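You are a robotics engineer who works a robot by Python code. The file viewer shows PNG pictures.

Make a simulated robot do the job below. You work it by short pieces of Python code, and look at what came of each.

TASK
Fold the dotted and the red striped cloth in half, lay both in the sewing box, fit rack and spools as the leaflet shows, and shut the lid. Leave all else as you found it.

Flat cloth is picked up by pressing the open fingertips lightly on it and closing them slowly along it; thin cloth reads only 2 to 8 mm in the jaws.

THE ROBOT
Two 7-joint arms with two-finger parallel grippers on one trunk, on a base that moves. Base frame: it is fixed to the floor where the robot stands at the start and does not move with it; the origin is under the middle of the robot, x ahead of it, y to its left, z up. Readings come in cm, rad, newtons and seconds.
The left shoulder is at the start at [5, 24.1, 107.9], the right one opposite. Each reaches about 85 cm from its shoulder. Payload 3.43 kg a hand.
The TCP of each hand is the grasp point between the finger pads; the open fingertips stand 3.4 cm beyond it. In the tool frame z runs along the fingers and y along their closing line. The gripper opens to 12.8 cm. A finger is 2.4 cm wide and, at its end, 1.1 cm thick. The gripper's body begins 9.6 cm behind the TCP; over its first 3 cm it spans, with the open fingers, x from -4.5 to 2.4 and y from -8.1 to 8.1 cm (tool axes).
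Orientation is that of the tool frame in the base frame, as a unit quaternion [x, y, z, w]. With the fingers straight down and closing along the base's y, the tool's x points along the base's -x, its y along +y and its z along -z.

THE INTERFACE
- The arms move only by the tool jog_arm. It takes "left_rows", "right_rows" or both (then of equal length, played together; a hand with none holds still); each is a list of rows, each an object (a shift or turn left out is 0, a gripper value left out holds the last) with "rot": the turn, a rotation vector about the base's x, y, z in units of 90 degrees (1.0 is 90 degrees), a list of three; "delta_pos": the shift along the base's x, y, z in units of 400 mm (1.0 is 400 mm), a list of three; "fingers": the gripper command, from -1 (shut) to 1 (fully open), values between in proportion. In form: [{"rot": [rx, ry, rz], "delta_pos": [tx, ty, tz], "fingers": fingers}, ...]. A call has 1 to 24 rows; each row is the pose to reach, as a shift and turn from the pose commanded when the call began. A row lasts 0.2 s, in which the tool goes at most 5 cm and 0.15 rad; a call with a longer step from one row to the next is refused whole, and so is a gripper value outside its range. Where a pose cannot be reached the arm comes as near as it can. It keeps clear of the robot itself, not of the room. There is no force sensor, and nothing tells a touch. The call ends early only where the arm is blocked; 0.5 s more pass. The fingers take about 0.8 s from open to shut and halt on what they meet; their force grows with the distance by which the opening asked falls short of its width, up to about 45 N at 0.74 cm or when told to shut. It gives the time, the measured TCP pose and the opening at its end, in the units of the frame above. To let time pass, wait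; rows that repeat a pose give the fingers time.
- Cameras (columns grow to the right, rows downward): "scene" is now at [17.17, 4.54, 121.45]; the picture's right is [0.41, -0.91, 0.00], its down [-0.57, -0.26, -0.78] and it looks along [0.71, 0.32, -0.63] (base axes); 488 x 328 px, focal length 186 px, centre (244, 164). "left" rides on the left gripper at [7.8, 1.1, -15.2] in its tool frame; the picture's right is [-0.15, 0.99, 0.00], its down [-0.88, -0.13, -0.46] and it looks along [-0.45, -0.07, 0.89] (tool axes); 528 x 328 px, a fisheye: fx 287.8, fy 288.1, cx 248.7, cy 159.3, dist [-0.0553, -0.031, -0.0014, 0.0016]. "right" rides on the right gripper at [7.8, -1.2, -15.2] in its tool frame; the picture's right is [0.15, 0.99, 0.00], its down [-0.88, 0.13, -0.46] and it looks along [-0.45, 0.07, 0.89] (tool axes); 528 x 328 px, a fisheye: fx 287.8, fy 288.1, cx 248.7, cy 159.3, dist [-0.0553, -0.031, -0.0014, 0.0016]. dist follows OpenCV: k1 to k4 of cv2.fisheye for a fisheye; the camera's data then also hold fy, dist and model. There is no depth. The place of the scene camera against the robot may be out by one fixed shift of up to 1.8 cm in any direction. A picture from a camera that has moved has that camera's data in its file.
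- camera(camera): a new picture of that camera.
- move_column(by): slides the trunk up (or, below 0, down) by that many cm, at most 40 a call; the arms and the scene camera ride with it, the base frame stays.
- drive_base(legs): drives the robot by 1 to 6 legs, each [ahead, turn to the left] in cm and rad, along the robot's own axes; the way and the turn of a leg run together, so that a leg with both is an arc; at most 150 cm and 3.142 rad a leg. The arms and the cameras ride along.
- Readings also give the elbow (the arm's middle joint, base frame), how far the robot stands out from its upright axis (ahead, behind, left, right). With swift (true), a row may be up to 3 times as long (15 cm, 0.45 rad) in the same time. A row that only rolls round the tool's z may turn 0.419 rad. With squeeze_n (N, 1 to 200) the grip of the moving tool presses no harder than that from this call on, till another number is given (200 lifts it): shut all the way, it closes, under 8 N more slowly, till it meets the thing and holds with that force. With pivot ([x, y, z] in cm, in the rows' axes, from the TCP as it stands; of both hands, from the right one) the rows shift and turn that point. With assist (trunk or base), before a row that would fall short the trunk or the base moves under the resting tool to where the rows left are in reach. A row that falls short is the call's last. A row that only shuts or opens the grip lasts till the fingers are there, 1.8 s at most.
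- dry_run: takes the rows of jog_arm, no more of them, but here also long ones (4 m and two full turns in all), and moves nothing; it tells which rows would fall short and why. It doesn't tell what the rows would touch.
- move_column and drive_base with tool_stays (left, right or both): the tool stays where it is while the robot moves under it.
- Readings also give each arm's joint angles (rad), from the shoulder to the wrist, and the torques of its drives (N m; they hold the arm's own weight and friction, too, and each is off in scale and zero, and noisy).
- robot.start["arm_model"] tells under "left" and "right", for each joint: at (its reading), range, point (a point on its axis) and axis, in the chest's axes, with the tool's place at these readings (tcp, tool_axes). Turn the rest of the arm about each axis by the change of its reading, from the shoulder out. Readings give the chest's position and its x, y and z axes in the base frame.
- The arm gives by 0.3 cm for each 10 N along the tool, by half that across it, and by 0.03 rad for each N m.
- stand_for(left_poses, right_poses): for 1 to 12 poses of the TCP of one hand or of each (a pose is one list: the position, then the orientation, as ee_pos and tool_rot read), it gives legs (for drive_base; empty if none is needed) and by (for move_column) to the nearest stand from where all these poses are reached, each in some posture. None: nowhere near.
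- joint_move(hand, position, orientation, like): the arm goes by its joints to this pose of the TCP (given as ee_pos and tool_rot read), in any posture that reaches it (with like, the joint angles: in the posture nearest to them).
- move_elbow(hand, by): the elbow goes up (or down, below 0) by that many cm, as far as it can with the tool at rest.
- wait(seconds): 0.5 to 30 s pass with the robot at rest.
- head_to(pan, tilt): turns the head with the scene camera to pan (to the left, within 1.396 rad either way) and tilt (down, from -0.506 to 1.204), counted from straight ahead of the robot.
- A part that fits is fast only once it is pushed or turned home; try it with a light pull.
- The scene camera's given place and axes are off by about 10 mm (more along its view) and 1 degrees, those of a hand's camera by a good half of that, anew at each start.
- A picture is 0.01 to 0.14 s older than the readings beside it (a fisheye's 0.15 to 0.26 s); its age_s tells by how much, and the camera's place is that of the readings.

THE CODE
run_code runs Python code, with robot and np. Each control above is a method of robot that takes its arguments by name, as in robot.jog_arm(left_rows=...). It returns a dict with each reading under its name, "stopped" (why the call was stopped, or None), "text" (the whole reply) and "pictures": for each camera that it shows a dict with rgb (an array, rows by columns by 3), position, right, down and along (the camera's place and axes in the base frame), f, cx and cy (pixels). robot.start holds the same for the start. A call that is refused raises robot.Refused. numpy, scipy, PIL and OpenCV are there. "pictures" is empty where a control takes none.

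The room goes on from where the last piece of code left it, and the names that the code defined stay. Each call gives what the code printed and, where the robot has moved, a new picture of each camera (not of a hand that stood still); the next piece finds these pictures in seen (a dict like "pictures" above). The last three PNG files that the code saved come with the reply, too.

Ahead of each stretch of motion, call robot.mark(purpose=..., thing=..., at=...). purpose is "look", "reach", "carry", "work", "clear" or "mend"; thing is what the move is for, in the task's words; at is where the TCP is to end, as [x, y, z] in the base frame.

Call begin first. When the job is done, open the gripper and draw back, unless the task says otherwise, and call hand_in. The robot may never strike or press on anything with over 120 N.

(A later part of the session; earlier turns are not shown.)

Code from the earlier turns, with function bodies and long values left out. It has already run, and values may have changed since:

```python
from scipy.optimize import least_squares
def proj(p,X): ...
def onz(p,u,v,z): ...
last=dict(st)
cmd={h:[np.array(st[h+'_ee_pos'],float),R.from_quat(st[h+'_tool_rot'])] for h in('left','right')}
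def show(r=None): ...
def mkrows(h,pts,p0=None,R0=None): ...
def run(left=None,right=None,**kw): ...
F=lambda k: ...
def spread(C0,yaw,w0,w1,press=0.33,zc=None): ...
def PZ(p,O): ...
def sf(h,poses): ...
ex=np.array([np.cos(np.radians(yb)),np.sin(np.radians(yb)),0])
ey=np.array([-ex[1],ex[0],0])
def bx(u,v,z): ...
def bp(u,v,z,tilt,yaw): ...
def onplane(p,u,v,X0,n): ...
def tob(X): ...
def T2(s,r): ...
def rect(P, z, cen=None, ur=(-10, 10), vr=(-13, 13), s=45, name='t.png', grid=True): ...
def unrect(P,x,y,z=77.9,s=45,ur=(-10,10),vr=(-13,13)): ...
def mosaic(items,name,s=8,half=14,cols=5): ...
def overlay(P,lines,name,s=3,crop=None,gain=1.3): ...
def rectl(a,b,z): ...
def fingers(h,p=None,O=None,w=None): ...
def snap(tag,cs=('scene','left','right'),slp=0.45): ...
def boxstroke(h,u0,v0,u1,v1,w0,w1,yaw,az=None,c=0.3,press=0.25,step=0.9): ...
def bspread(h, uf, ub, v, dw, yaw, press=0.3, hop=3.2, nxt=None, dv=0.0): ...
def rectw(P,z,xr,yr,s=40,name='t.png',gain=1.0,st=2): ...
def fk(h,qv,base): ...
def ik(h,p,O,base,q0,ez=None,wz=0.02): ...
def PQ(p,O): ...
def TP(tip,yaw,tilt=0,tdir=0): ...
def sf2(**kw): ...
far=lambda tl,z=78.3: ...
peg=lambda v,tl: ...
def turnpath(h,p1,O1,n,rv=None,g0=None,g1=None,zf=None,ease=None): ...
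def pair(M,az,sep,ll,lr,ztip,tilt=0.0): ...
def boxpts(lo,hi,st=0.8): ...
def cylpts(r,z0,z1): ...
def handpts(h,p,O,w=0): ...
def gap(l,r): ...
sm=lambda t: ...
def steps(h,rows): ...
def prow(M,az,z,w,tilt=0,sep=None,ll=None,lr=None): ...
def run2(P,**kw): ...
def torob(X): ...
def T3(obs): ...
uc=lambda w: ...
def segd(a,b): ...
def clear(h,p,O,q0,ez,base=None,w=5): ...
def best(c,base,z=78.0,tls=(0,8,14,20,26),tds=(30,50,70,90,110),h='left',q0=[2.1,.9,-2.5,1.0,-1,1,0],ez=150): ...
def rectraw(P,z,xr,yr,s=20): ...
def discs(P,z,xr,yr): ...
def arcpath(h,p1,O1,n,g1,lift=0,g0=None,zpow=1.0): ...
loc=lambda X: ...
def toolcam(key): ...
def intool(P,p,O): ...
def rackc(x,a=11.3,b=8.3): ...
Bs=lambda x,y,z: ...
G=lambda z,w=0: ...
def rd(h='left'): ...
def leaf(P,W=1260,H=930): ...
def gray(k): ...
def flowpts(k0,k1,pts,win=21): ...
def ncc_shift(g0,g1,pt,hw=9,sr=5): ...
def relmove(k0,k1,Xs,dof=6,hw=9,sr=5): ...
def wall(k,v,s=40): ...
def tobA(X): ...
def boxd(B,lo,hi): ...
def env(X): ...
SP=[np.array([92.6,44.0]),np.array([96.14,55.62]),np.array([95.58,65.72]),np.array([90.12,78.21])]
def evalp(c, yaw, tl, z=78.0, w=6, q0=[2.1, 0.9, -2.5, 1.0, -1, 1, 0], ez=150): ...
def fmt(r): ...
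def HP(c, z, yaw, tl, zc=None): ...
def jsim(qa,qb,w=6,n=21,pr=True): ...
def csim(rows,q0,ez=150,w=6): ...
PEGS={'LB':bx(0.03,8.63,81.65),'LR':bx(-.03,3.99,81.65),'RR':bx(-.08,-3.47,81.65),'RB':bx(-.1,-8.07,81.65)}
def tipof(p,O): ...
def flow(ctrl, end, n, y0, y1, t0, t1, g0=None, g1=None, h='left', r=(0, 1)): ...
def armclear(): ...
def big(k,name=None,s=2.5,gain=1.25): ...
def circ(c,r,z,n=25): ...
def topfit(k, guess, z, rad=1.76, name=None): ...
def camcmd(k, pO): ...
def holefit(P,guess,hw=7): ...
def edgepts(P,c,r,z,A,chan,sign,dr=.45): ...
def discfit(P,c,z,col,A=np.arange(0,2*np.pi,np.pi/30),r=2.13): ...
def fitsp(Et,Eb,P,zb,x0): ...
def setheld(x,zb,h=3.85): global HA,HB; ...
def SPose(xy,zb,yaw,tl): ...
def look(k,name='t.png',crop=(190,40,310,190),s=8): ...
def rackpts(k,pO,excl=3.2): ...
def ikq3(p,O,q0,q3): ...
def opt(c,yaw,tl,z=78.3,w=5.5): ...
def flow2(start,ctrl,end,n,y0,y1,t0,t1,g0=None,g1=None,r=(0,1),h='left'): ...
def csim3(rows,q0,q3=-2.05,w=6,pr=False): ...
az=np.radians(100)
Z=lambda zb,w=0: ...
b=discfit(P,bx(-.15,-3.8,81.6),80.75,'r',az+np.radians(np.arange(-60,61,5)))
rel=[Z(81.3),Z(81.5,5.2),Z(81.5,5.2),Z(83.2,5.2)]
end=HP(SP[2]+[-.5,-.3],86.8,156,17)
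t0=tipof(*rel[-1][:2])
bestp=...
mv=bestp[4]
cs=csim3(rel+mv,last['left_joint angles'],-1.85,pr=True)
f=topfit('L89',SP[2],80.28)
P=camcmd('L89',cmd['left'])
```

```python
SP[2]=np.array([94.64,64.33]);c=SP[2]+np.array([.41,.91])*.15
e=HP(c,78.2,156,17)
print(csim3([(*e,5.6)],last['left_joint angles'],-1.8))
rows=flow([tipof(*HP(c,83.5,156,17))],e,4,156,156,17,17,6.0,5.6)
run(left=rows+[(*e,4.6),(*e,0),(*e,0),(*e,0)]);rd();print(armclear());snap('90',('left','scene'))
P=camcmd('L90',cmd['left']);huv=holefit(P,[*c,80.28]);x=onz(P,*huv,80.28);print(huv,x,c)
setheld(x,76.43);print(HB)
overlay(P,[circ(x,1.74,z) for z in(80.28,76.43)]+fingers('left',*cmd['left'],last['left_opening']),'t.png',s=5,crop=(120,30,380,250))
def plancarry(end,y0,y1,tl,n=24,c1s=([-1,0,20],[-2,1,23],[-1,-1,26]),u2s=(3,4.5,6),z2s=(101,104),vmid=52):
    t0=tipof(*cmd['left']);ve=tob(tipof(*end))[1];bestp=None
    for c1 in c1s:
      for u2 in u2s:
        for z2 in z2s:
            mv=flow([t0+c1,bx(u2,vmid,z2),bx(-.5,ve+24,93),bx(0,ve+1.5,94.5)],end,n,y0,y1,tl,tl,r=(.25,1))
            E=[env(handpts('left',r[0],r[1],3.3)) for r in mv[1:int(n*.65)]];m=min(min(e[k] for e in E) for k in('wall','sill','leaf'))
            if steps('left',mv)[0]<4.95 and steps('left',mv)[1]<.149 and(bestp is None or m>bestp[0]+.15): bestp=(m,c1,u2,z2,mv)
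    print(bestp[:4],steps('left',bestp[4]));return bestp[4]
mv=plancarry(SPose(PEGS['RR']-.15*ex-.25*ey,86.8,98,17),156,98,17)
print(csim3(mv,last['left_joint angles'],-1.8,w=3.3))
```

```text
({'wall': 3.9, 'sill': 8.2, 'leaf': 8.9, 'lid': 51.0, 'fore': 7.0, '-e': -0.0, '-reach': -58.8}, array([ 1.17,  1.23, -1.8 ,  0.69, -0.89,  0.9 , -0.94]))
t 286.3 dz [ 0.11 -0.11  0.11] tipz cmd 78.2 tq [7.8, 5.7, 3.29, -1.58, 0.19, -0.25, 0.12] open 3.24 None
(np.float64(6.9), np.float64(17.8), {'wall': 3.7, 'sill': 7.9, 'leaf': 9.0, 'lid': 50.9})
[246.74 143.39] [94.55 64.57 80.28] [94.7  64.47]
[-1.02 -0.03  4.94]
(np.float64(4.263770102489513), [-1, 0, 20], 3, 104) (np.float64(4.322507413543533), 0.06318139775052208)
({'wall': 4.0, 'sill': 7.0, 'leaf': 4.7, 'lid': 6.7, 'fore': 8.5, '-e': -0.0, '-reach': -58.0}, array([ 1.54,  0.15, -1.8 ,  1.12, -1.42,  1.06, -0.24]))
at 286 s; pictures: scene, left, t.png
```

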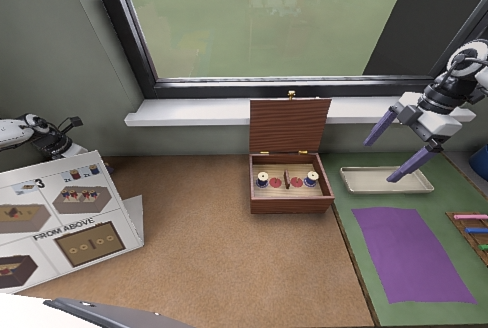

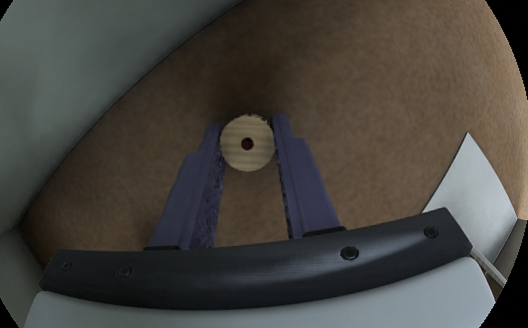

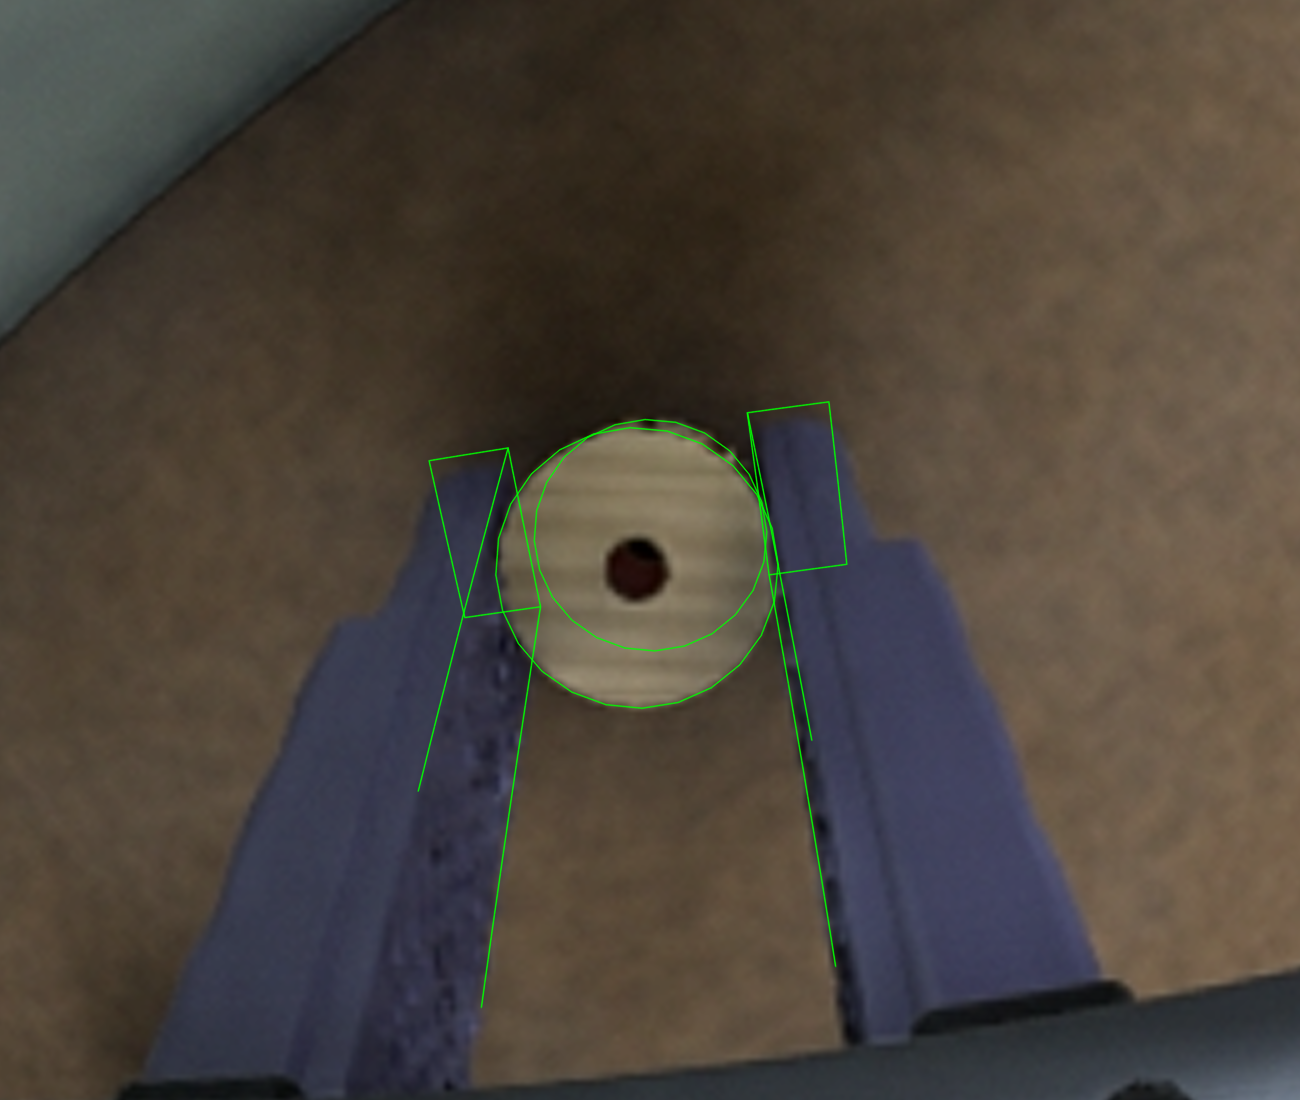

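```python
print([tob(r[0]+r[1].apply(HB)).round(1).tolist() for r in mv[-7:]])
robot.mark(purpose='carry',thing='red spool',at=list(map(float,SPose(PEGS['RR'],81.6,98,17)[0])))
run(left=mv);show();snap('91');look('L91',crop=(160,40,350,240),s=6)
```

```text
[[0.2, 12.6, 92.4], [0.1, 9.0, 91.8], [-0.1, 5.7, 91.1], [-0.1, 2.6, 90.4], [-0.2, -0.1, 89.5], [-0.2, -2.4, 88.4], [-0.2, -3.7, 86.8]]
t 291.6 stopped None base [34.71, 8.58, -0.252] chest [34.64, 8.88, 122.89]
left [89.25, -7.62, 92.08] z [ 0.04 -0.29 -0.96] y [-0.99 -0.14 -0.  ] open 3.24 q [1.464, 0.152, -1.676, 1.107, -1.543, 1.126, -0.236] elb [75.89, 26.01, 119.57] tq [14.47, -0.16, 6.15, 1.47, 0.17, -0.59, 0.06]
right [88.27, -28.89, 98.3] z [-0.01  0.14 -0.99] y [-1.   -0.06  0.  ] open 12.78 q [1.592, 0.45, -1.674, 0.829, -1.354, 1.51, 1.628] elb [58.74, -33.95, 123.11] tq [17.83, 0.62, 5.14, -0.04, 0.22, 0.01, 0.06]
hole px [246.8 143.8]
at 292 s; pictures: scene, left, t.png
```

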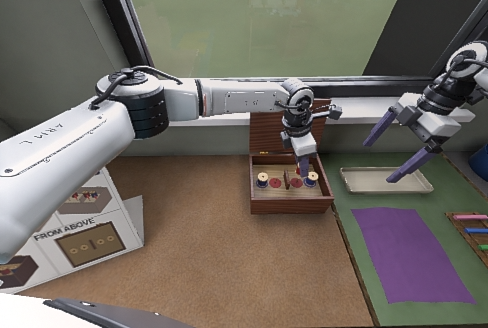

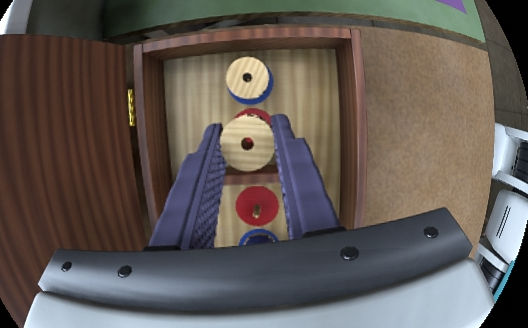

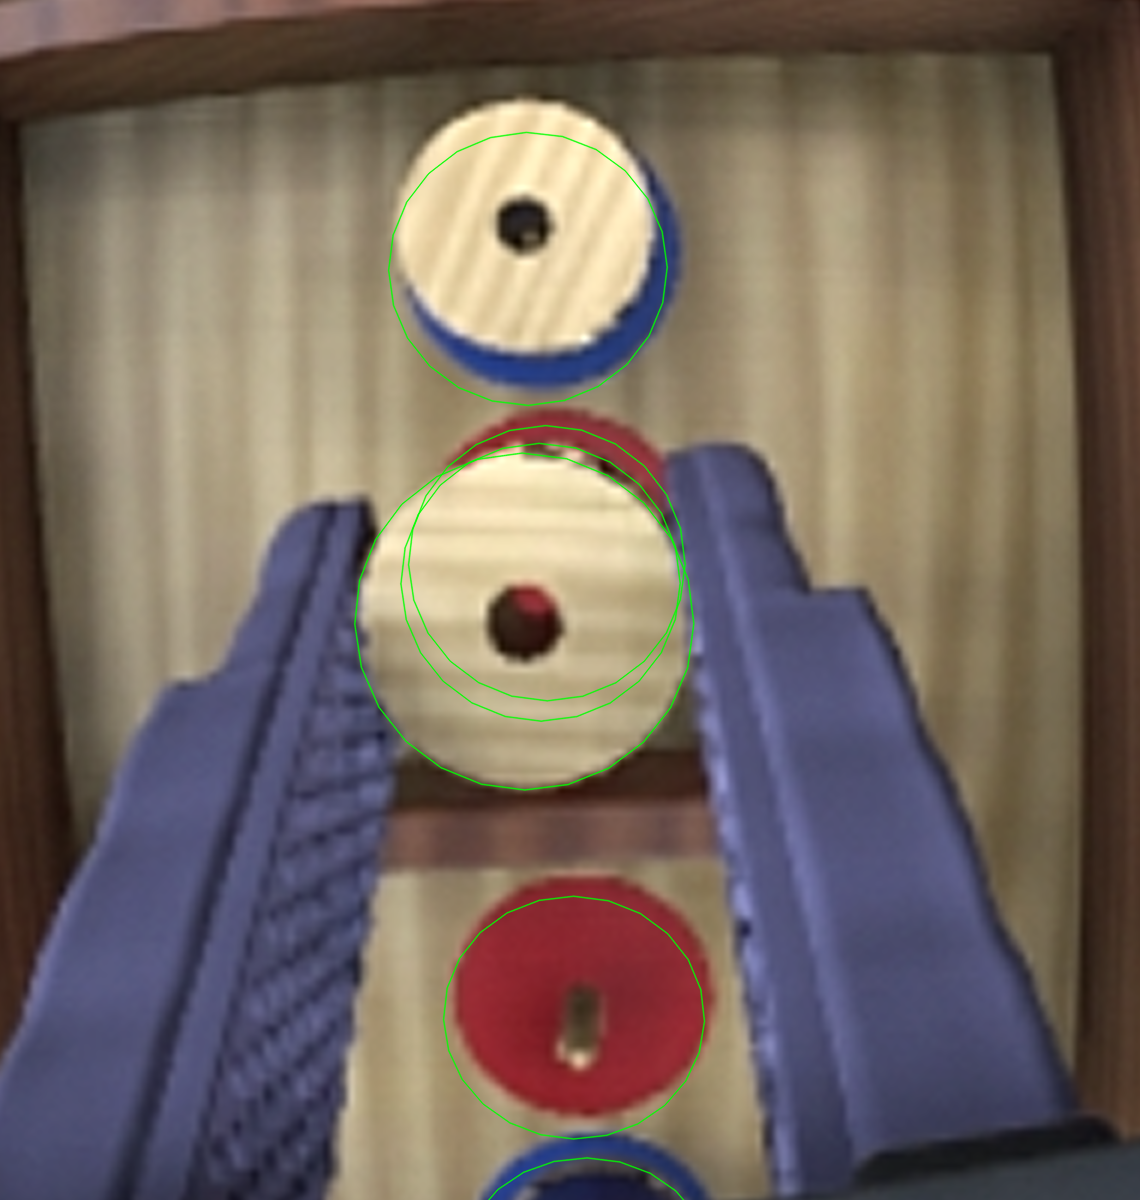

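```python
P=camcmd('L91',cmd['left']);az=np.radians(98)
b=discfit(P,bx(-.2,3.6,81.6),81.6,'r');print(tob([*b[0][:2],0]),b)
E=np.array([onz(P,*e,81.6)[:2] for e in edgepts(P,bx(-.25,-3.75,0),2.13,81.6,az+np.pi+np.radians(np.arange(-40,36,4)),lambda im:im[...,0]-im[...,1],-1,.3)])
E2=np.array([onz(P,*e,81.6)[:2] for e in edgepts(P,bx(-.25,-8.35,0),2.13,81.6,az+np.radians(np.arange(-40,100,4)),lambda im:im[...,2]-im[...,0],-1,.3)])
for EE in(E,E2):
    s=least_squares(lambda x:np.linalg.norm(EE-x,axis=1)-2.13,EE.mean(0)+(np.array([0,2]) if EE is E else np.array([1,-1.5])),loss='cauchy',f_scale=.03);print(tob([*s.x,0]),np.median(abs(s.fun)))
    if EE is E: rr=s.x
    else: rb=s.x
est=(rr+(rb+(PEGS['RR']-PEGS['RB'])[:2])+(b[0][:2]+(PEGS['RR']-PEGS['LR'])[:2]))/3
tg=np.r_[est,0]+.08*ey-.02*ex;print('target',tob(tg))
Z=lambda zb,w=0:(*SPose(tg,zb,98,17),w)
run(left=[Z(85.6),Z(84.6),Z(84.0),Z(83.4)]);rd();snap('92',('left',));look('L92',crop=(160,40,350,240),s=6)
```

```text
[-0.19  3.63  0.  ] (array([88.89, -0.75,  2.1 ]), 0.021)
[-0.26 -3.7   0.  ] 0.009601150181642648
[-0.33 -8.3   0.  ] 0.013562687608631219
target [-0.29 -3.66  0.  ]
t 292.7 dz [-0.01 -0.03  0.16] tipz cmd 85.17 tq [15.29, -0.49, 5.44, 2.18, 0.28, -0.65, 0.16] open 3.24 None
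hole px [246.84 143.51]
at 293 s; pictures: scene, left, t.png
```

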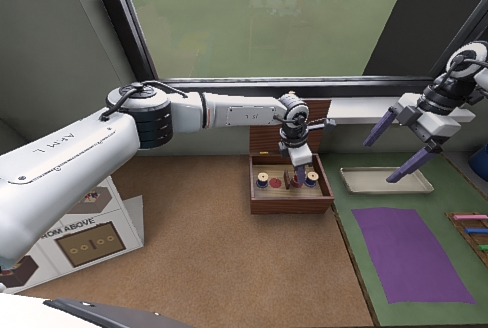

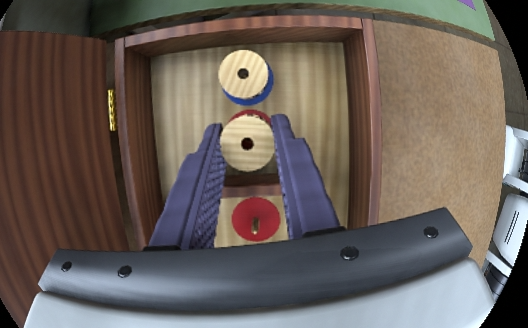

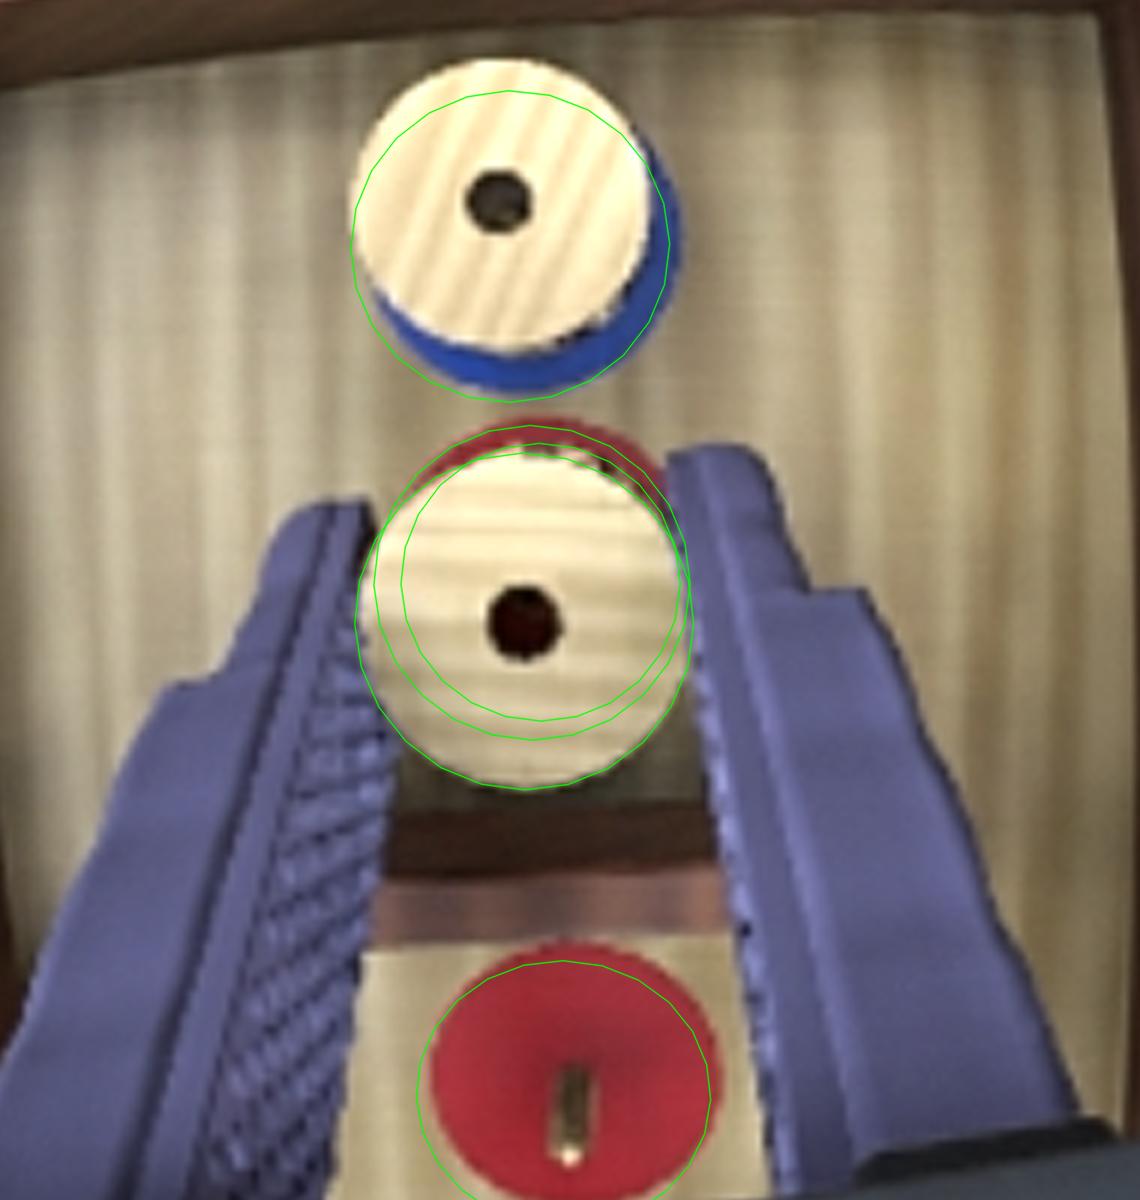

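```python
tg=bx(-.26,-3.62,0)
robot.mark(purpose='work',thing='red spool',at=list(map(float,Z(81.6)[0])))
run(left=[Z(82.6),Z(81.8),Z(81.2),Z(80.7)]);rd();snap('93',('left',));look('L93',crop=(160,40,350,240),s=5)
Q=F('L89')
print('corner',tob(onz(Q,50,201.5,76.43)),tob(onz(Q,80,246,76.43)))
e1=onz(Q,585/3,683/3,76.7);e2=onz(Q,567/3,722/3,80.28);print(e1,e2)
for k in['L89','L90','L83','L84']:
    Q=F(k)
cands=[np.array([88.3,77.3]),np.array([88.0,78.0])]
overlay(F('L89'),[circ(cands[0],1.74,z) for z in(76.6,80.28)],'t2.png',s=12,crop=(150,195,230,260),gain=1.8)
```

```text
t 293.6 dz [-0.03 -0.    0.78] tipz cmd 82.47 tq [9.5, -0.9, 2.67, 1.06, -0.13, -0.53, 0.05] open 3.24 None
hole px [246.83 143.44]
corner [18.57 98.28 76.43] [10.49 98.32 76.43]
[88.05 75.92 76.7 ] [88.03 75.72 80.28]
at 294 s; pictures: scene, left, t.png, t2.png
```

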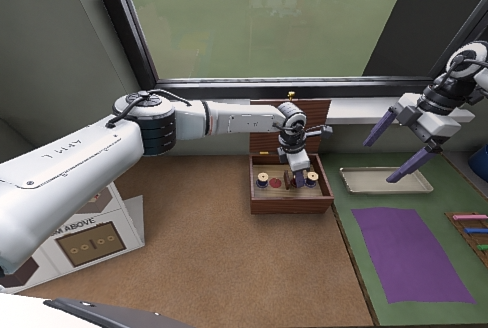

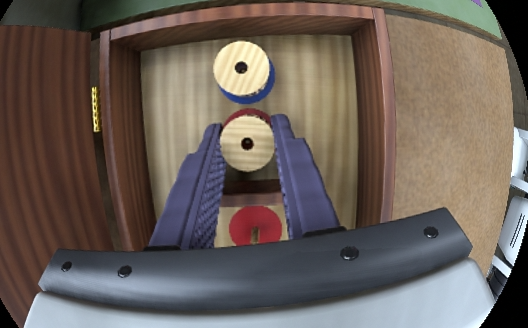

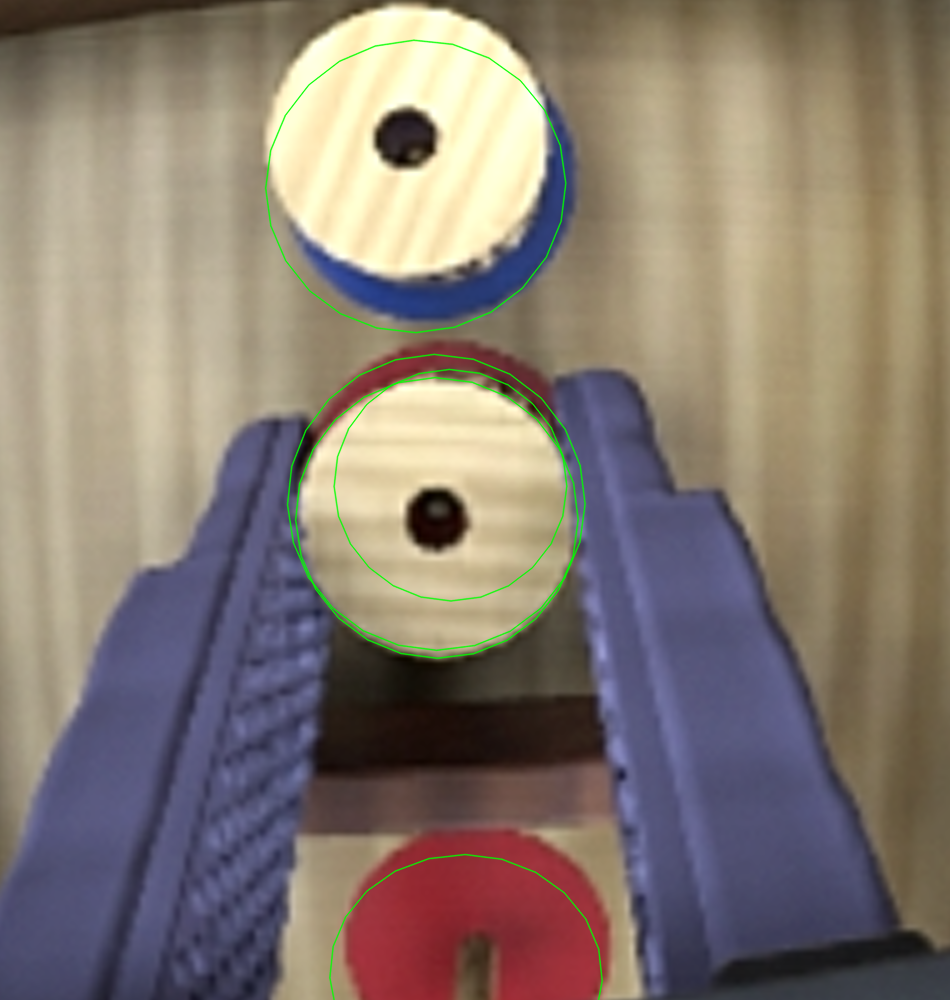

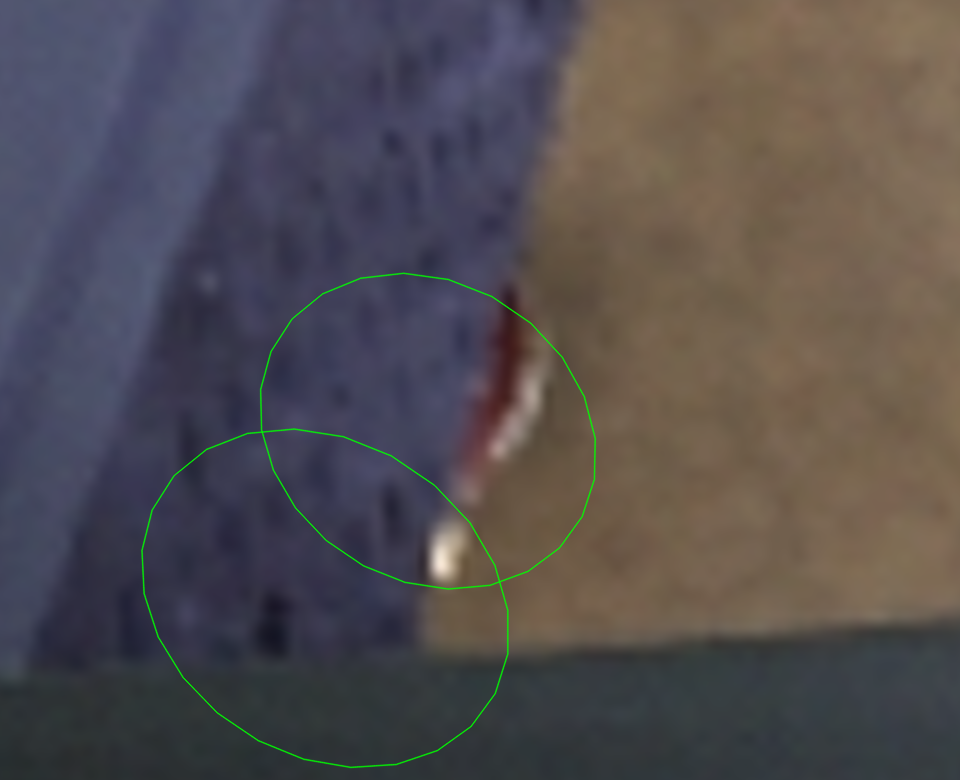

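```python
SP[3]=np.array([89.3,77.0])
out=[o for o in(opt(SP[3],y,t,z=78.4) for y in range(190,275,7) for t in(12,14,16,18,20,22,24)) if o and o['e']<.1]
out.sort(key=lambda o:-min(o['fore'][0]-3.4,o['wall'],o['sill'],o['leaf']))
for o in out[:14]: print('  ',o)
```

```text
{'yaw': 246, 'tl': 16, 'fore': [7.2, 7.6, 8.1], 'q7': 0.68, 'reach': 59.6, 'e': 0.0, 'wall': 7.9, 'sill': 17.8, 'leaf': 8.9}
   {'yaw': 253, 'tl': 16, 'fore': [7.2, 7.7, 8.1], 'q7': 0.8, 'reach': 60.0, 'e': 0.0, 'wall': 7.4, 'sill': 17.8, 'leaf': 9.5}
   {'yaw': 260, 'tl': 18, 'fore': [7.2, 7.6, 8.1], 'q7': 1.0, 'reach': 59.9, 'e': 0.0, 'wall': 7.2, 'sill': 16.6, 'leaf': 9.7}
   {'yaw': 225, 'tl': 14, 'fore': [7.1, 7.4, 7.9], 'q7': 0.14, 'reach': 59.9, 'e': 0.0, 'wall': 6.8, 'sill': 19.5, 'leaf': 8.3}
   {'yaw': 232, 'tl': 14, 'fore': [7.1, 7.5, 8.0], 'q7': 0.3, 'reach': 60.0, 'e': 0.0, 'wall': 7.1, 'sill': 18.8, 'leaf': 8.7}
   {'yaw': 239, 'tl': 16, 'fore': [7.1, 7.5, 8.0], 'q7': 0.54, 'reach': 59.4, 'e': 0.0, 'wall': 7.8, 'sill': 18.1, 'leaf': 8.3}
   {'yaw': 253, 'tl': 18, 'fore': [7.1, 7.6, 8.1], 'q7': 0.9, 'reach': 59.4, 'e': 0.0, 'wall': 7.6, 'sill': 17.3, 'leaf': 8.8}
   {'yaw': 232, 'tl': 16, 'fore': [7.0, 7.4, 7.9], 'q7': 0.39, 'reach': 59.2, 'e': 0.0, 'wall': 7.5, 'sill': 18.7, 'leaf': 7.8}
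   {'yaw': 246, 'tl': 18, 'fore': [7.0, 7.5, 8.0], 'q7': 0.78, 'reach': 58.9, 'e': 0.0, 'wall': 8.1, 'sill': 17.5, 'leaf': 8.1}
   {'yaw': 260, 'tl': 20, 'fore': [7.0, 7.5, 8.1], 'q7': 1.1, 'reach': 59.3, 'e': 0.0, 'wall': 7.3, 'sill': 16.0, 'leaf': 9.1}
   {'yaw': 225, 'tl': 16, 'fore': [6.9, 7.3, 7.7], 'q7': 0.21, 'reach': 59.2, 'e': 0.0, 'wall': 7.3, 'sill': 19.4, 'leaf': 7.4}
   {'yaw': 239, 'tl': 18, 'fore': [6.9, 7.3, 7.8], 'q7': 0.64, 'reach': 58.7, 'e': 0.0, 'wall': 8.2, 'sill': 17.9, 'leaf': 7.4}
   {'yaw': 253, 'tl': 20, 'fore': [6.9, 7.4, 8.0], 'q7': 1.0, 'reach': 58.8, 'e': 0.0, 'wall': 7.7, 'sill': 16.8, 'leaf': 8.2}
   {'yaw': 267, 'tl': 22, 'fore': [6.9, 7.4, 8.0], 'q7': 1.26, 'reach': 59.6, 'e': 0.0, 'wall': 7.0, 'sill': 14.6, 'leaf': 9.6}
at 294 s; pictures: none, as the robot has not moved
```

```python
rel=[Z(81.3),Z(81.5,5.2),Z(81.5,5.2),Z(83.2,5.2)]
end=HP(SP[3]+[0,-.5],87,228,16);t0=tipof(*rel[-1][:2]);bestp=None
for u2 in(4,6,8,10):
  for z2 in(102,105,108):
    for c3 in([0,-2,12],[2,-3,15],[0,0,16]):
        mv=flow2(rel[-1],[t0+[0,1.5,11],bx(0,22,95),bx(u2,54,z2),tipof(*end)+c3],end,28,98,228,17,16,5.2,6.0,r=(.08,.97))
        if steps('left',rel+mv)[0]>4.95: continue
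        E=[env(handpts('left',r[0],r[1],r[2])) for r in mv[10:]];m=min(min(e[k] for e in E) for k in('wall','sill','leaf'))
        if bestp is None or m>bestp[0]+.2: bestp=(m,u2,z2,c3,mv)
print(bestp[:4]);mv=bestp[4]
cs=csim3(rel+mv,last['left_joint angles'],-1.8);print(cs,steps('left',rel+mv))
print([tob(tipof(r[0],r[1])).round(0).tolist() for r in mv])
assert min(cs[0][k] for k in('wall','sill','leaf','lid'))>4 and steps('left',rel+mv)[1]<.149 and cs[0]['-e']>-.1
robot.mark(purpose='clear',thing='red spool',at=list(map(float,rel[-1][0])))
run(left=rel)
robot.mark(purpose='reach',thing='second red spool',at=list(map(float,HP(SP[3],78.3,228,16)[0])))
run(left=mv);show();print(armclear());snap('94')
P=F('L94')
overlay(P,[circ(c,1.74,80.28) for c in SP[3:]]+[[bx(18.6,20,76.43),bx(18.6,98.3,76.43),bx(-20,98.3,76.43)]],'t.png',s=3)
```

```text
(np.float64(6.96943427447992), 8, 108, [0, 0, 16])
({'wall': 7.1, 'sill': 8.5, 'leaf': 7.0, 'lid': 5.3, 'fore': 12.8, '-e': -0.0, '-reach': -56.8}, array([ 1.44,  1.46, -1.8 ,  0.89, -1.5 ,  1.04,  0.55])) (np.float64(4.118229072247771), 0.10240543905791197)
[[-0.0, -4.0, 87.0], [-0.0, -2.0, 89.0], [-0.0, 0.0, 90.0], [0.0, 3.0, 92.0], [0.0, 6.0, 93.0], [1.0, 9.0, 94.0], [1.0, 12.0, 95.0], [1.0, 16.0, 96.0], [2.0, 19.0, 97.0], [2.0, 23.0, 97.0], [2.0, 27.0, 98.0], [3.0, 31.0, 99.0], [3.0, 35.0, 100.0], [4.0, 40.0, 100.0], [4.0, 44.0, 100.0], [4.0, 48.0, 101.0], [5.0, 52.0, 101.0], [5.0, 56.0, 101.0], [5.0, 60.0, 101.0], [5.0, 64.0, 100.0], [5.0, 68.0, 100.0], [5.0, 71.0, 99.0], [5.0, 74.0, 97.0], [5.0, 77.0, 96.0], [5.0, 79.0, 94.0], [5.0, 80.0, 91.0], [5.0, 81.0, 89.0], [5.0, 81.0, 87.0]]
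t 301.7 stopped None base [34.7, 8.58, -0.252] chest [34.69, 8.96, 122.77]
left [88.93, 76.04, 90.32] z [ 0.18  0.2  -0.96] y [ 0.75 -0.66 -0.  ] open 5.96 q [1.382, 1.454, -1.752, 0.883, -1.499, 1.033, 0.55] elb [58.23, 59.36, 121.5] tq [6.02, 4.14, 4.65, -0.1, -0.24, -0.31, 0.13]
right [88.27, -29.1, 98.24] z [-0.01  0.14 -0.99] y [-1.   -0.06  0.  ] open 12.78 q [1.592, 0.45, -1.674, 0.829, -1.353, 1.51, 1.628] elb [58.56, -34.01, 123.2] tq [18.4, 0.67, 5.02, 0.15, 0.17, -0.02, 0.09]
(np.float64(12.4), np.float64(23.1), {'wall': 7.3, 'sill': 19.0, 'leaf': 9.9, 'lid': 59.4})
at 302 s; pictures: scene, left, t.png
```

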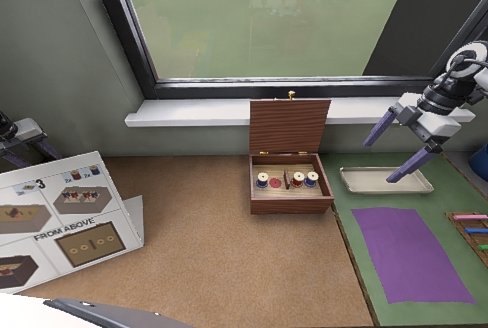

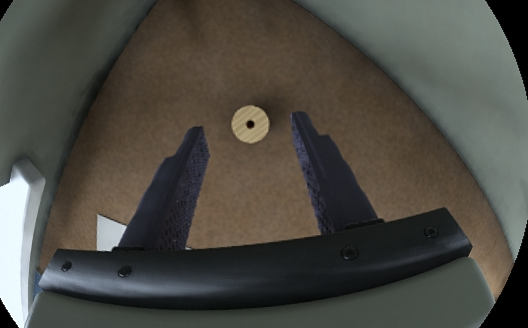

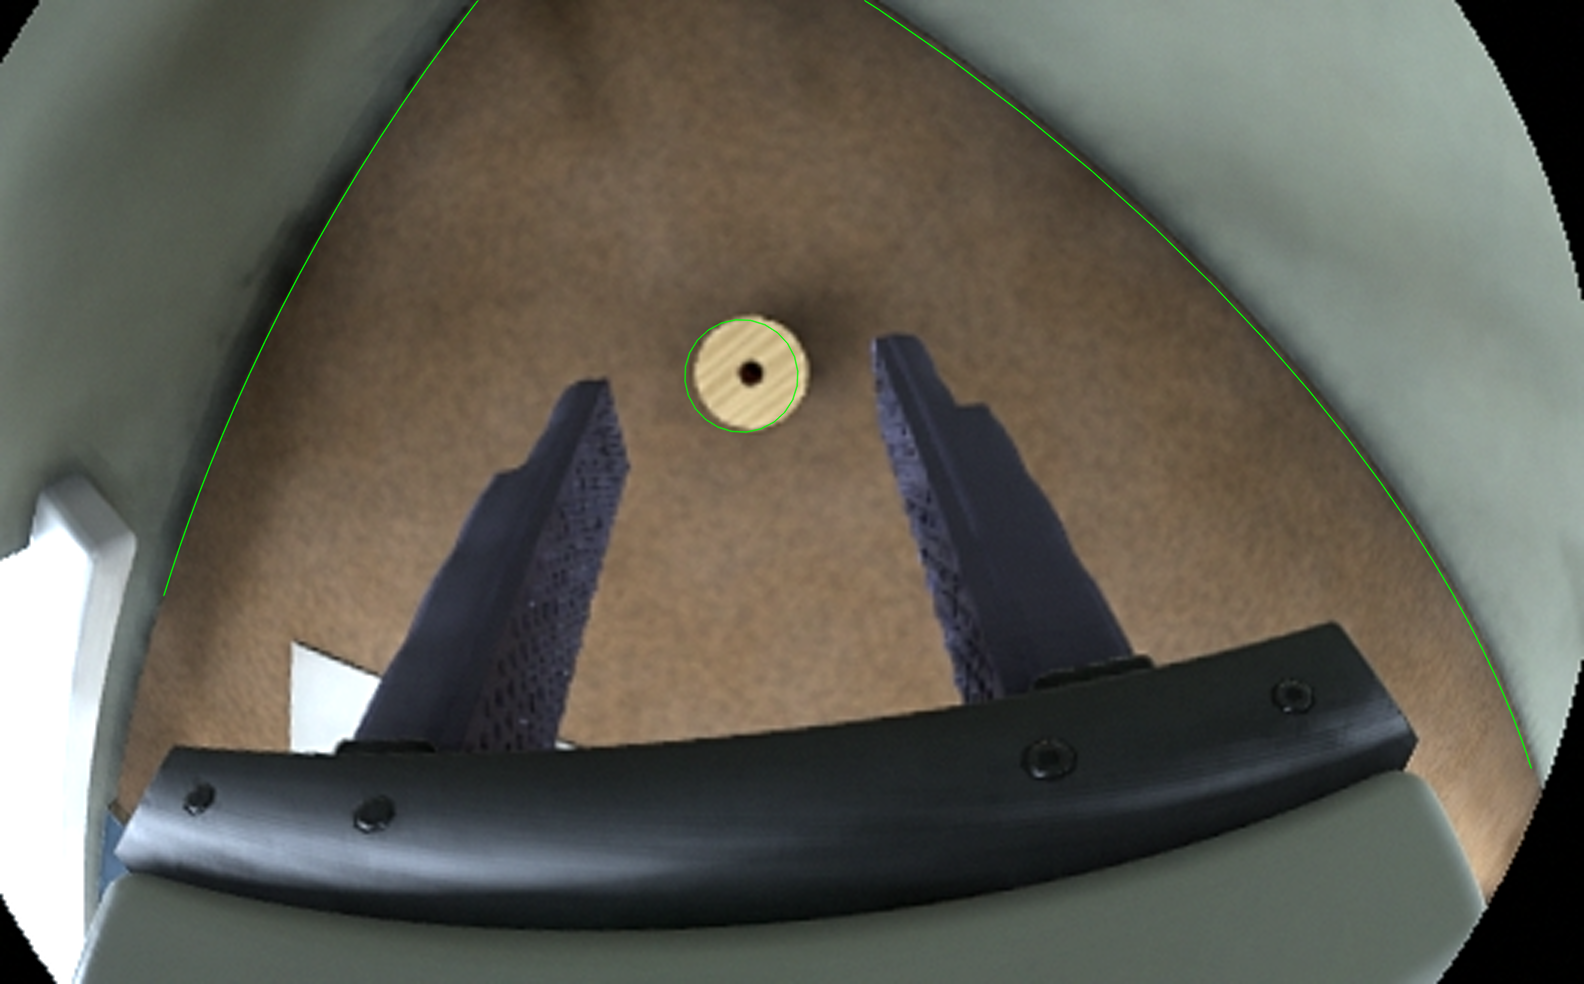

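```python
f=topfit('L94',onz(F('L94'),250,124,80.28),80.28);P=camcmd('L94',cmd['left']);x=onz(P,*holefit(P,(250,124),6),80.28);print(f,x)
SP[3]=(f[0][:2]+x[:2])/2;c=SP[3]-np.array([.75,-.66])*.13
e=HP(c,78.4,228,16)
for q3 in(-1.6,-1.75,-2.0): print(q3,csim3([(*e,5.6)],last['left_joint angles'],q3))
rows=flow([tipof(*HP(c,83.5,228,16))],e,4,228,228,16,16,6.0,5.6)
print(robot.dry_run(left_rows=mkrows('left',rows))['text'])
```

```text
(array([89.57, 76.82,  1.72]), 0.01) [89.45 76.84 80.28]
-1.6 ({'wall': 7.3, 'sill': 18.9, 'leaf': 7.6, 'lid': 59.2, 'fore': 6.5, '-e': -0.0, '-reach': -59.2}, array([ 1.01,  1.29, -1.6 ,  0.64, -1.31,  0.86,  0.42]))
-1.75 ({'wall': 7.3, 'sill': 18.9, 'leaf': 7.6, 'lid': 59.2, 'fore': 6.7, '-e': -0.0, '-reach': -59.2}, array([ 1.1 ,  1.29, -1.75,  0.64, -1.23,  0.84,  0.41]))
-2.0 ({'wall': 7.3, 'sill': 18.9, 'leaf': 7.6, 'lid': 59.2, 'fore': 7.1, '-e': -0.0, '-reach': -59.2}, array([ 1.23,  1.28, -2.  ,  0.64, -1.09,  0.8 ,  0.39]))
every row is in reach
at 302 s; pictures: scene
```

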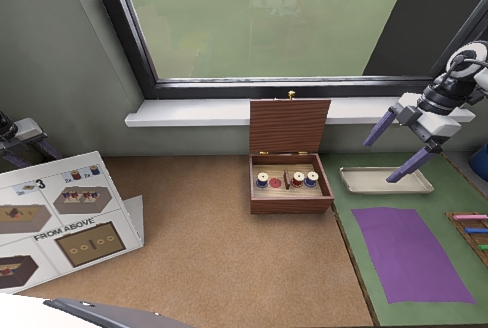

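```python
robot.mark(purpose='reach',thing='second red spool',at=list(map(float,e[0])))
run(left=rows+[(*e,4.6),(*e,0),(*e,0),(*e,0)]);rd();print(armclear());snap('95',('left','scene'))
P=camcmd('L95',cmd['left']);huv=holefit(P,[*c,80.28]);x=onz(P,*huv,80.28);print(huv,x,c)
setheld(x,76.43);print(HB)
overlay(P,[circ(x,1.74,z) for z in(80.28,76.43)]+fingers('left',*cmd['left'],last['left_opening']),'t.png',s=5,crop=(120,30,380,250))
mv=plancarry(SPose(PEGS['LR']-.17*ex-.22*ey,86.8,100,16),228,100,16,n=26,c1s=([0,0,20],[1,-1,24]),u2s=(6,8,10),z2s=(103,107),vmid=56)
print(csim3(mv,last['left_joint angles'],-1.7,w=3.3))
print([tob(r[0]+r[1].apply(HB)).round(1).tolist() for r in mv[-7:]])
```

```text
t 304.2 dz [-0.1  -0.08  0.08] tipz cmd 78.4 tq [6.73, 7.59, 2.67, -1.85, -0.14, -0.4, 0.07] open 3.27 None
(np.float64(6.4), np.float64(18.5), {'wall': 7.4, 'sill': 18.9, 'leaf': 7.6, 'lid': 59.2})
[246.27 141.17] [89.33 76.91 80.28] [89.41 76.92]
[-0.9  -0.05  5.19]
(np.float64(6.185576272979334), [0, 0, 20], 10, 107) (np.float64(4.137917331436681), 0.12881994545173778)
({'wall': 6.5, 'sill': 7.5, 'leaf': 6.2, 'lid': 6.8, 'fore': 8.1, '-e': -0.0, '-reach': -58.5}, array([ 1.5 ,  0.4 , -1.7 ,  1.39, -1.57,  1.13, -0.16]))
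[[0.9, 19.2, 92.5], [0.5, 15.8, 91.8], [0.3, 12.7, 91.0], [0.0, 9.8, 90.3], [-0.1, 7.2, 89.4], [-0.2, 5.1, 88.4], [-0.2, 3.8, 86.8]]
at 304 s; pictures: scene, left, t.png
```

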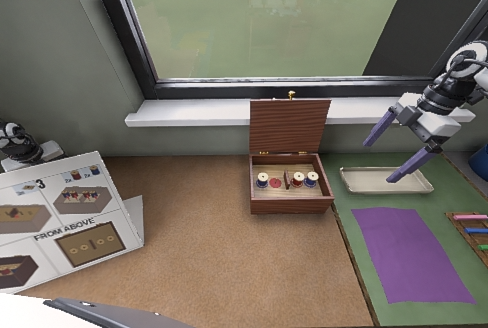

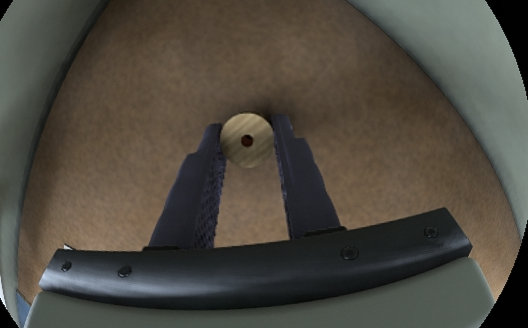

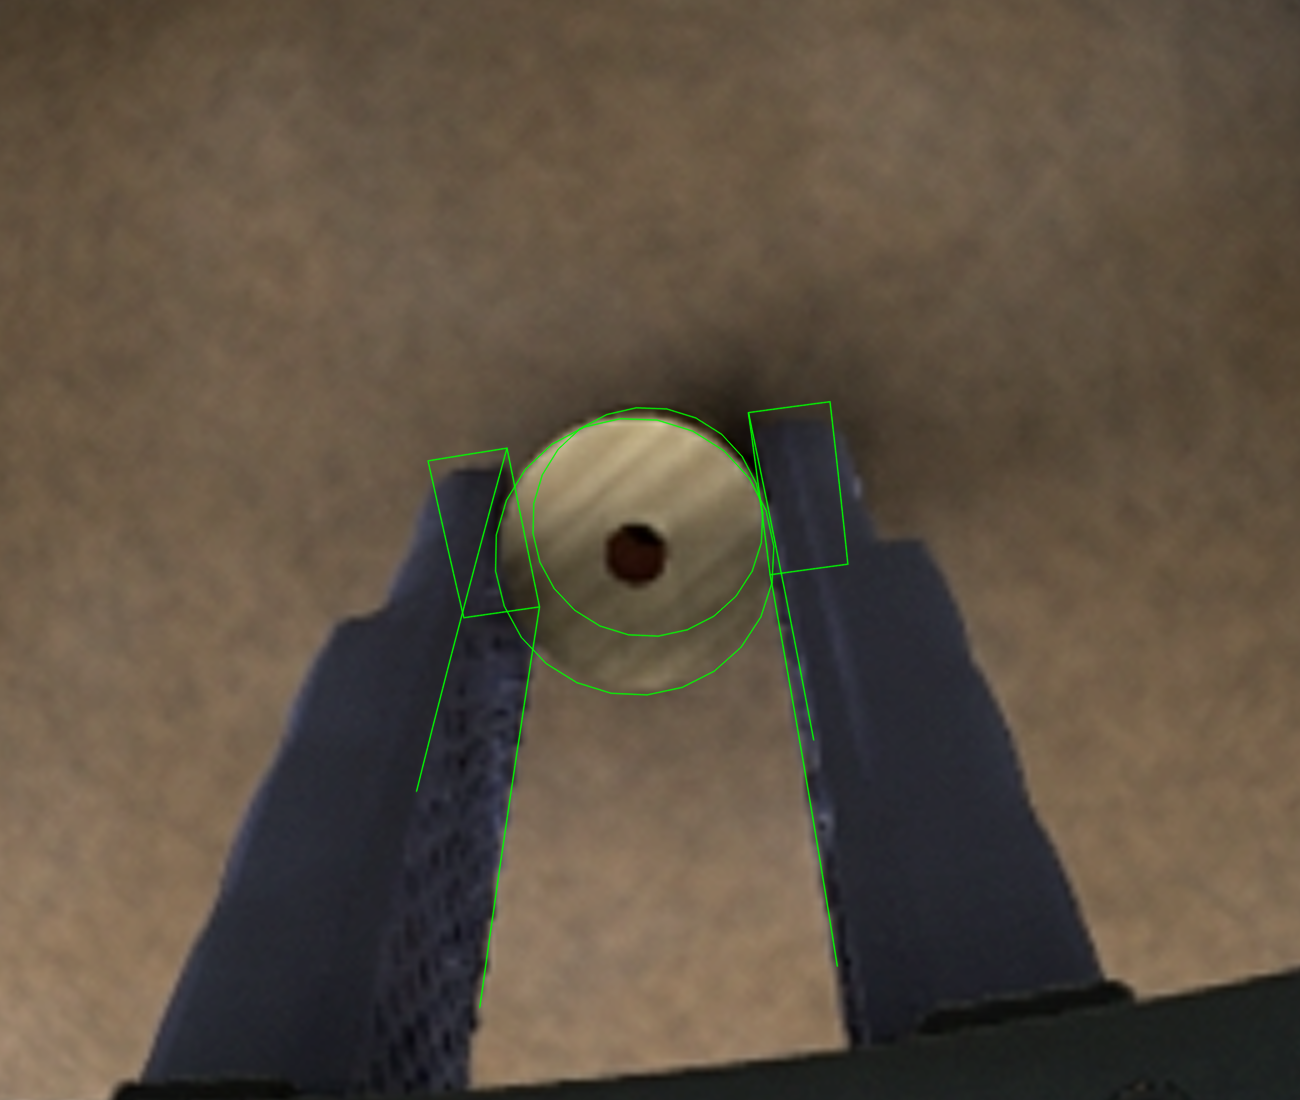

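```python
robot.mark(purpose='carry',thing='second red spool',at=list(map(float,SPose(PEGS['LR'],81.6,100,16)[0])))
run(left=mv);show();snap('96')
P=camcmd('L96',cmd['left']);huv=holefit(P,(246.8,140.5));x=onz(P,*huv,86.8+3.85);setheld(x,86.8);print(huv,tob(x),HB)
look('L96',crop=(160,0,350,240),s=5)
```

```text
t 310.7 stopped None base [34.71, 8.58, -0.252] chest [34.61, 8.83, 122.53]
left [88.61, -0.07, 92.12] z [ 0.05 -0.27 -0.96] y [-0.98 -0.17 -0.  ] open 3.27 q [1.447, 0.398, -1.628, 1.393, -1.625, 1.171, -0.155] elb [76.15, 33.99, 118.68] tq [14.61, 0.59, 6.47, 1.16, -0.03, -0.48, 0.15]
right [88.27, -29.1, 98.25] z [-0.01  0.14 -0.99] y [-1.   -0.06  0.  ] open 12.78 q [1.597, 0.452, -1.672, 0.831, -1.353, 1.515, 1.63] elb [58.62, -34.14, 123.24] tq [17.56, 0.3, 5.2, 0.31, 0.2, 0.03, 0.01]
[246.65 140.75] [-0.22  3.74 90.65] [-0.88 -0.03  5.2 ]
hole px [246.65 140.75]
at 311 s; pictures: scene, left, t.png
```

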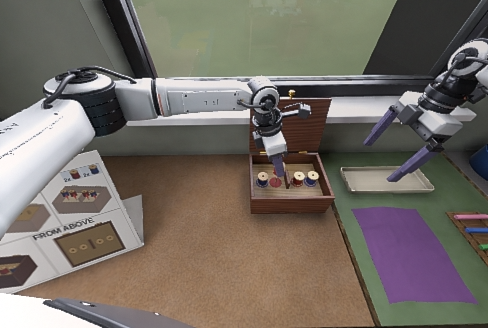

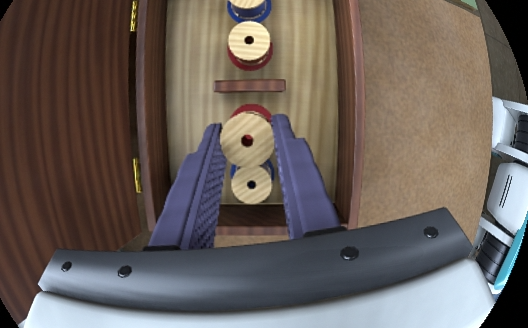

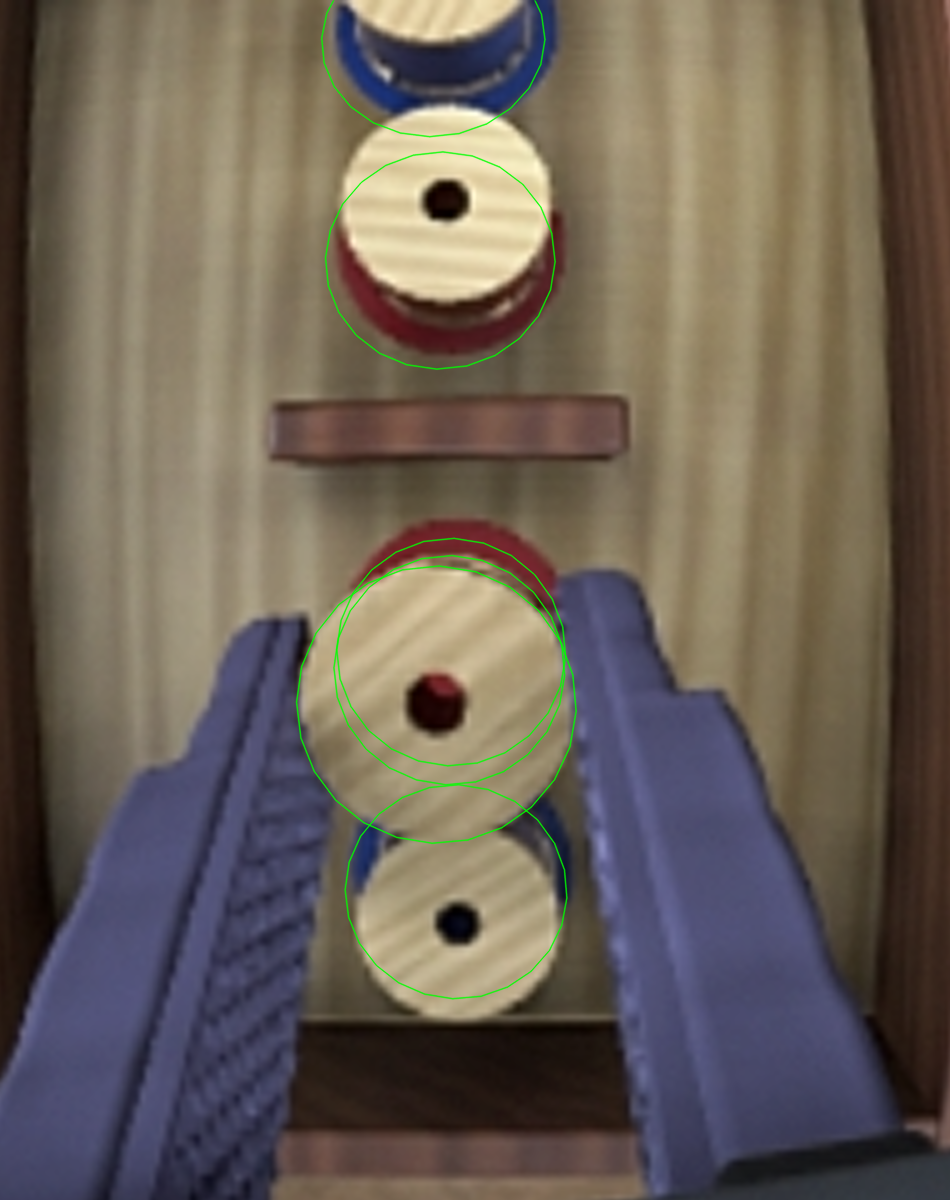

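```python
az=np.radians(100)
def arcc(P,c,A,col):
    E=np.array([onz(P,*e,81.6)[:2] for e in edgepts(P,c,2.13,81.6,A,(lambda im:im[...,0]-im[...,1]) if col=='r' else(lambda im:im[...,2]-im[...,0]),-1,.3)])
    s=least_squares(lambda x:np.linalg.norm(E-x,axis=1)-2.13,c[:2],loss='cauchy',f_scale=.03);return s.x
a=arcc(P,bx(-.17,3.65,0),az+np.pi+np.radians(np.arange(-48,46,4)),'r');b=arcc(P,bx(-.25,-3.75,0),az+np.radians(np.arange(-70,71,4)),'r')
h1=onz(P,*holefit(P,(251.3,184.3),6),85.45);h2=onz(P,*holefit(P,(248.8,39.8),6),85.45)
print(tob([*a,0]),tob([*b,0]),tob(h1),tob(h2))
est=(2*a+(b+(PEGS['LR']-PEGS['RR'])[:2]))/3
tg=np.r_[est,0]+.08*ey;print('target',tob(tg))
Z=lambda zb,w=0:(*SPose(tg,zb,100,16),w)
run(left=[Z(85.6),Z(84.6),Z(84.0),Z(83.4)]);rd();snap('97',('left',));look('L97',crop=(160,0,350,240),s=5)
```

```text
[-0.16  3.64  0.  ] [-0.3  -3.76  0.  ] [-0.18  8.08 85.45] [-0.37 -3.75 85.45]
target [-0.19  3.74  0.  ]
t 311.8 dz [-0.15  0.07  0.09] tipz cmd 85.37 tq [14.06, 0.22, 6.47, 1.98, -0.09, -0.52, 0.18] open 3.27 None
hole px [246.75 140.56]
at 312 s; pictures: scene, left, t.png
```

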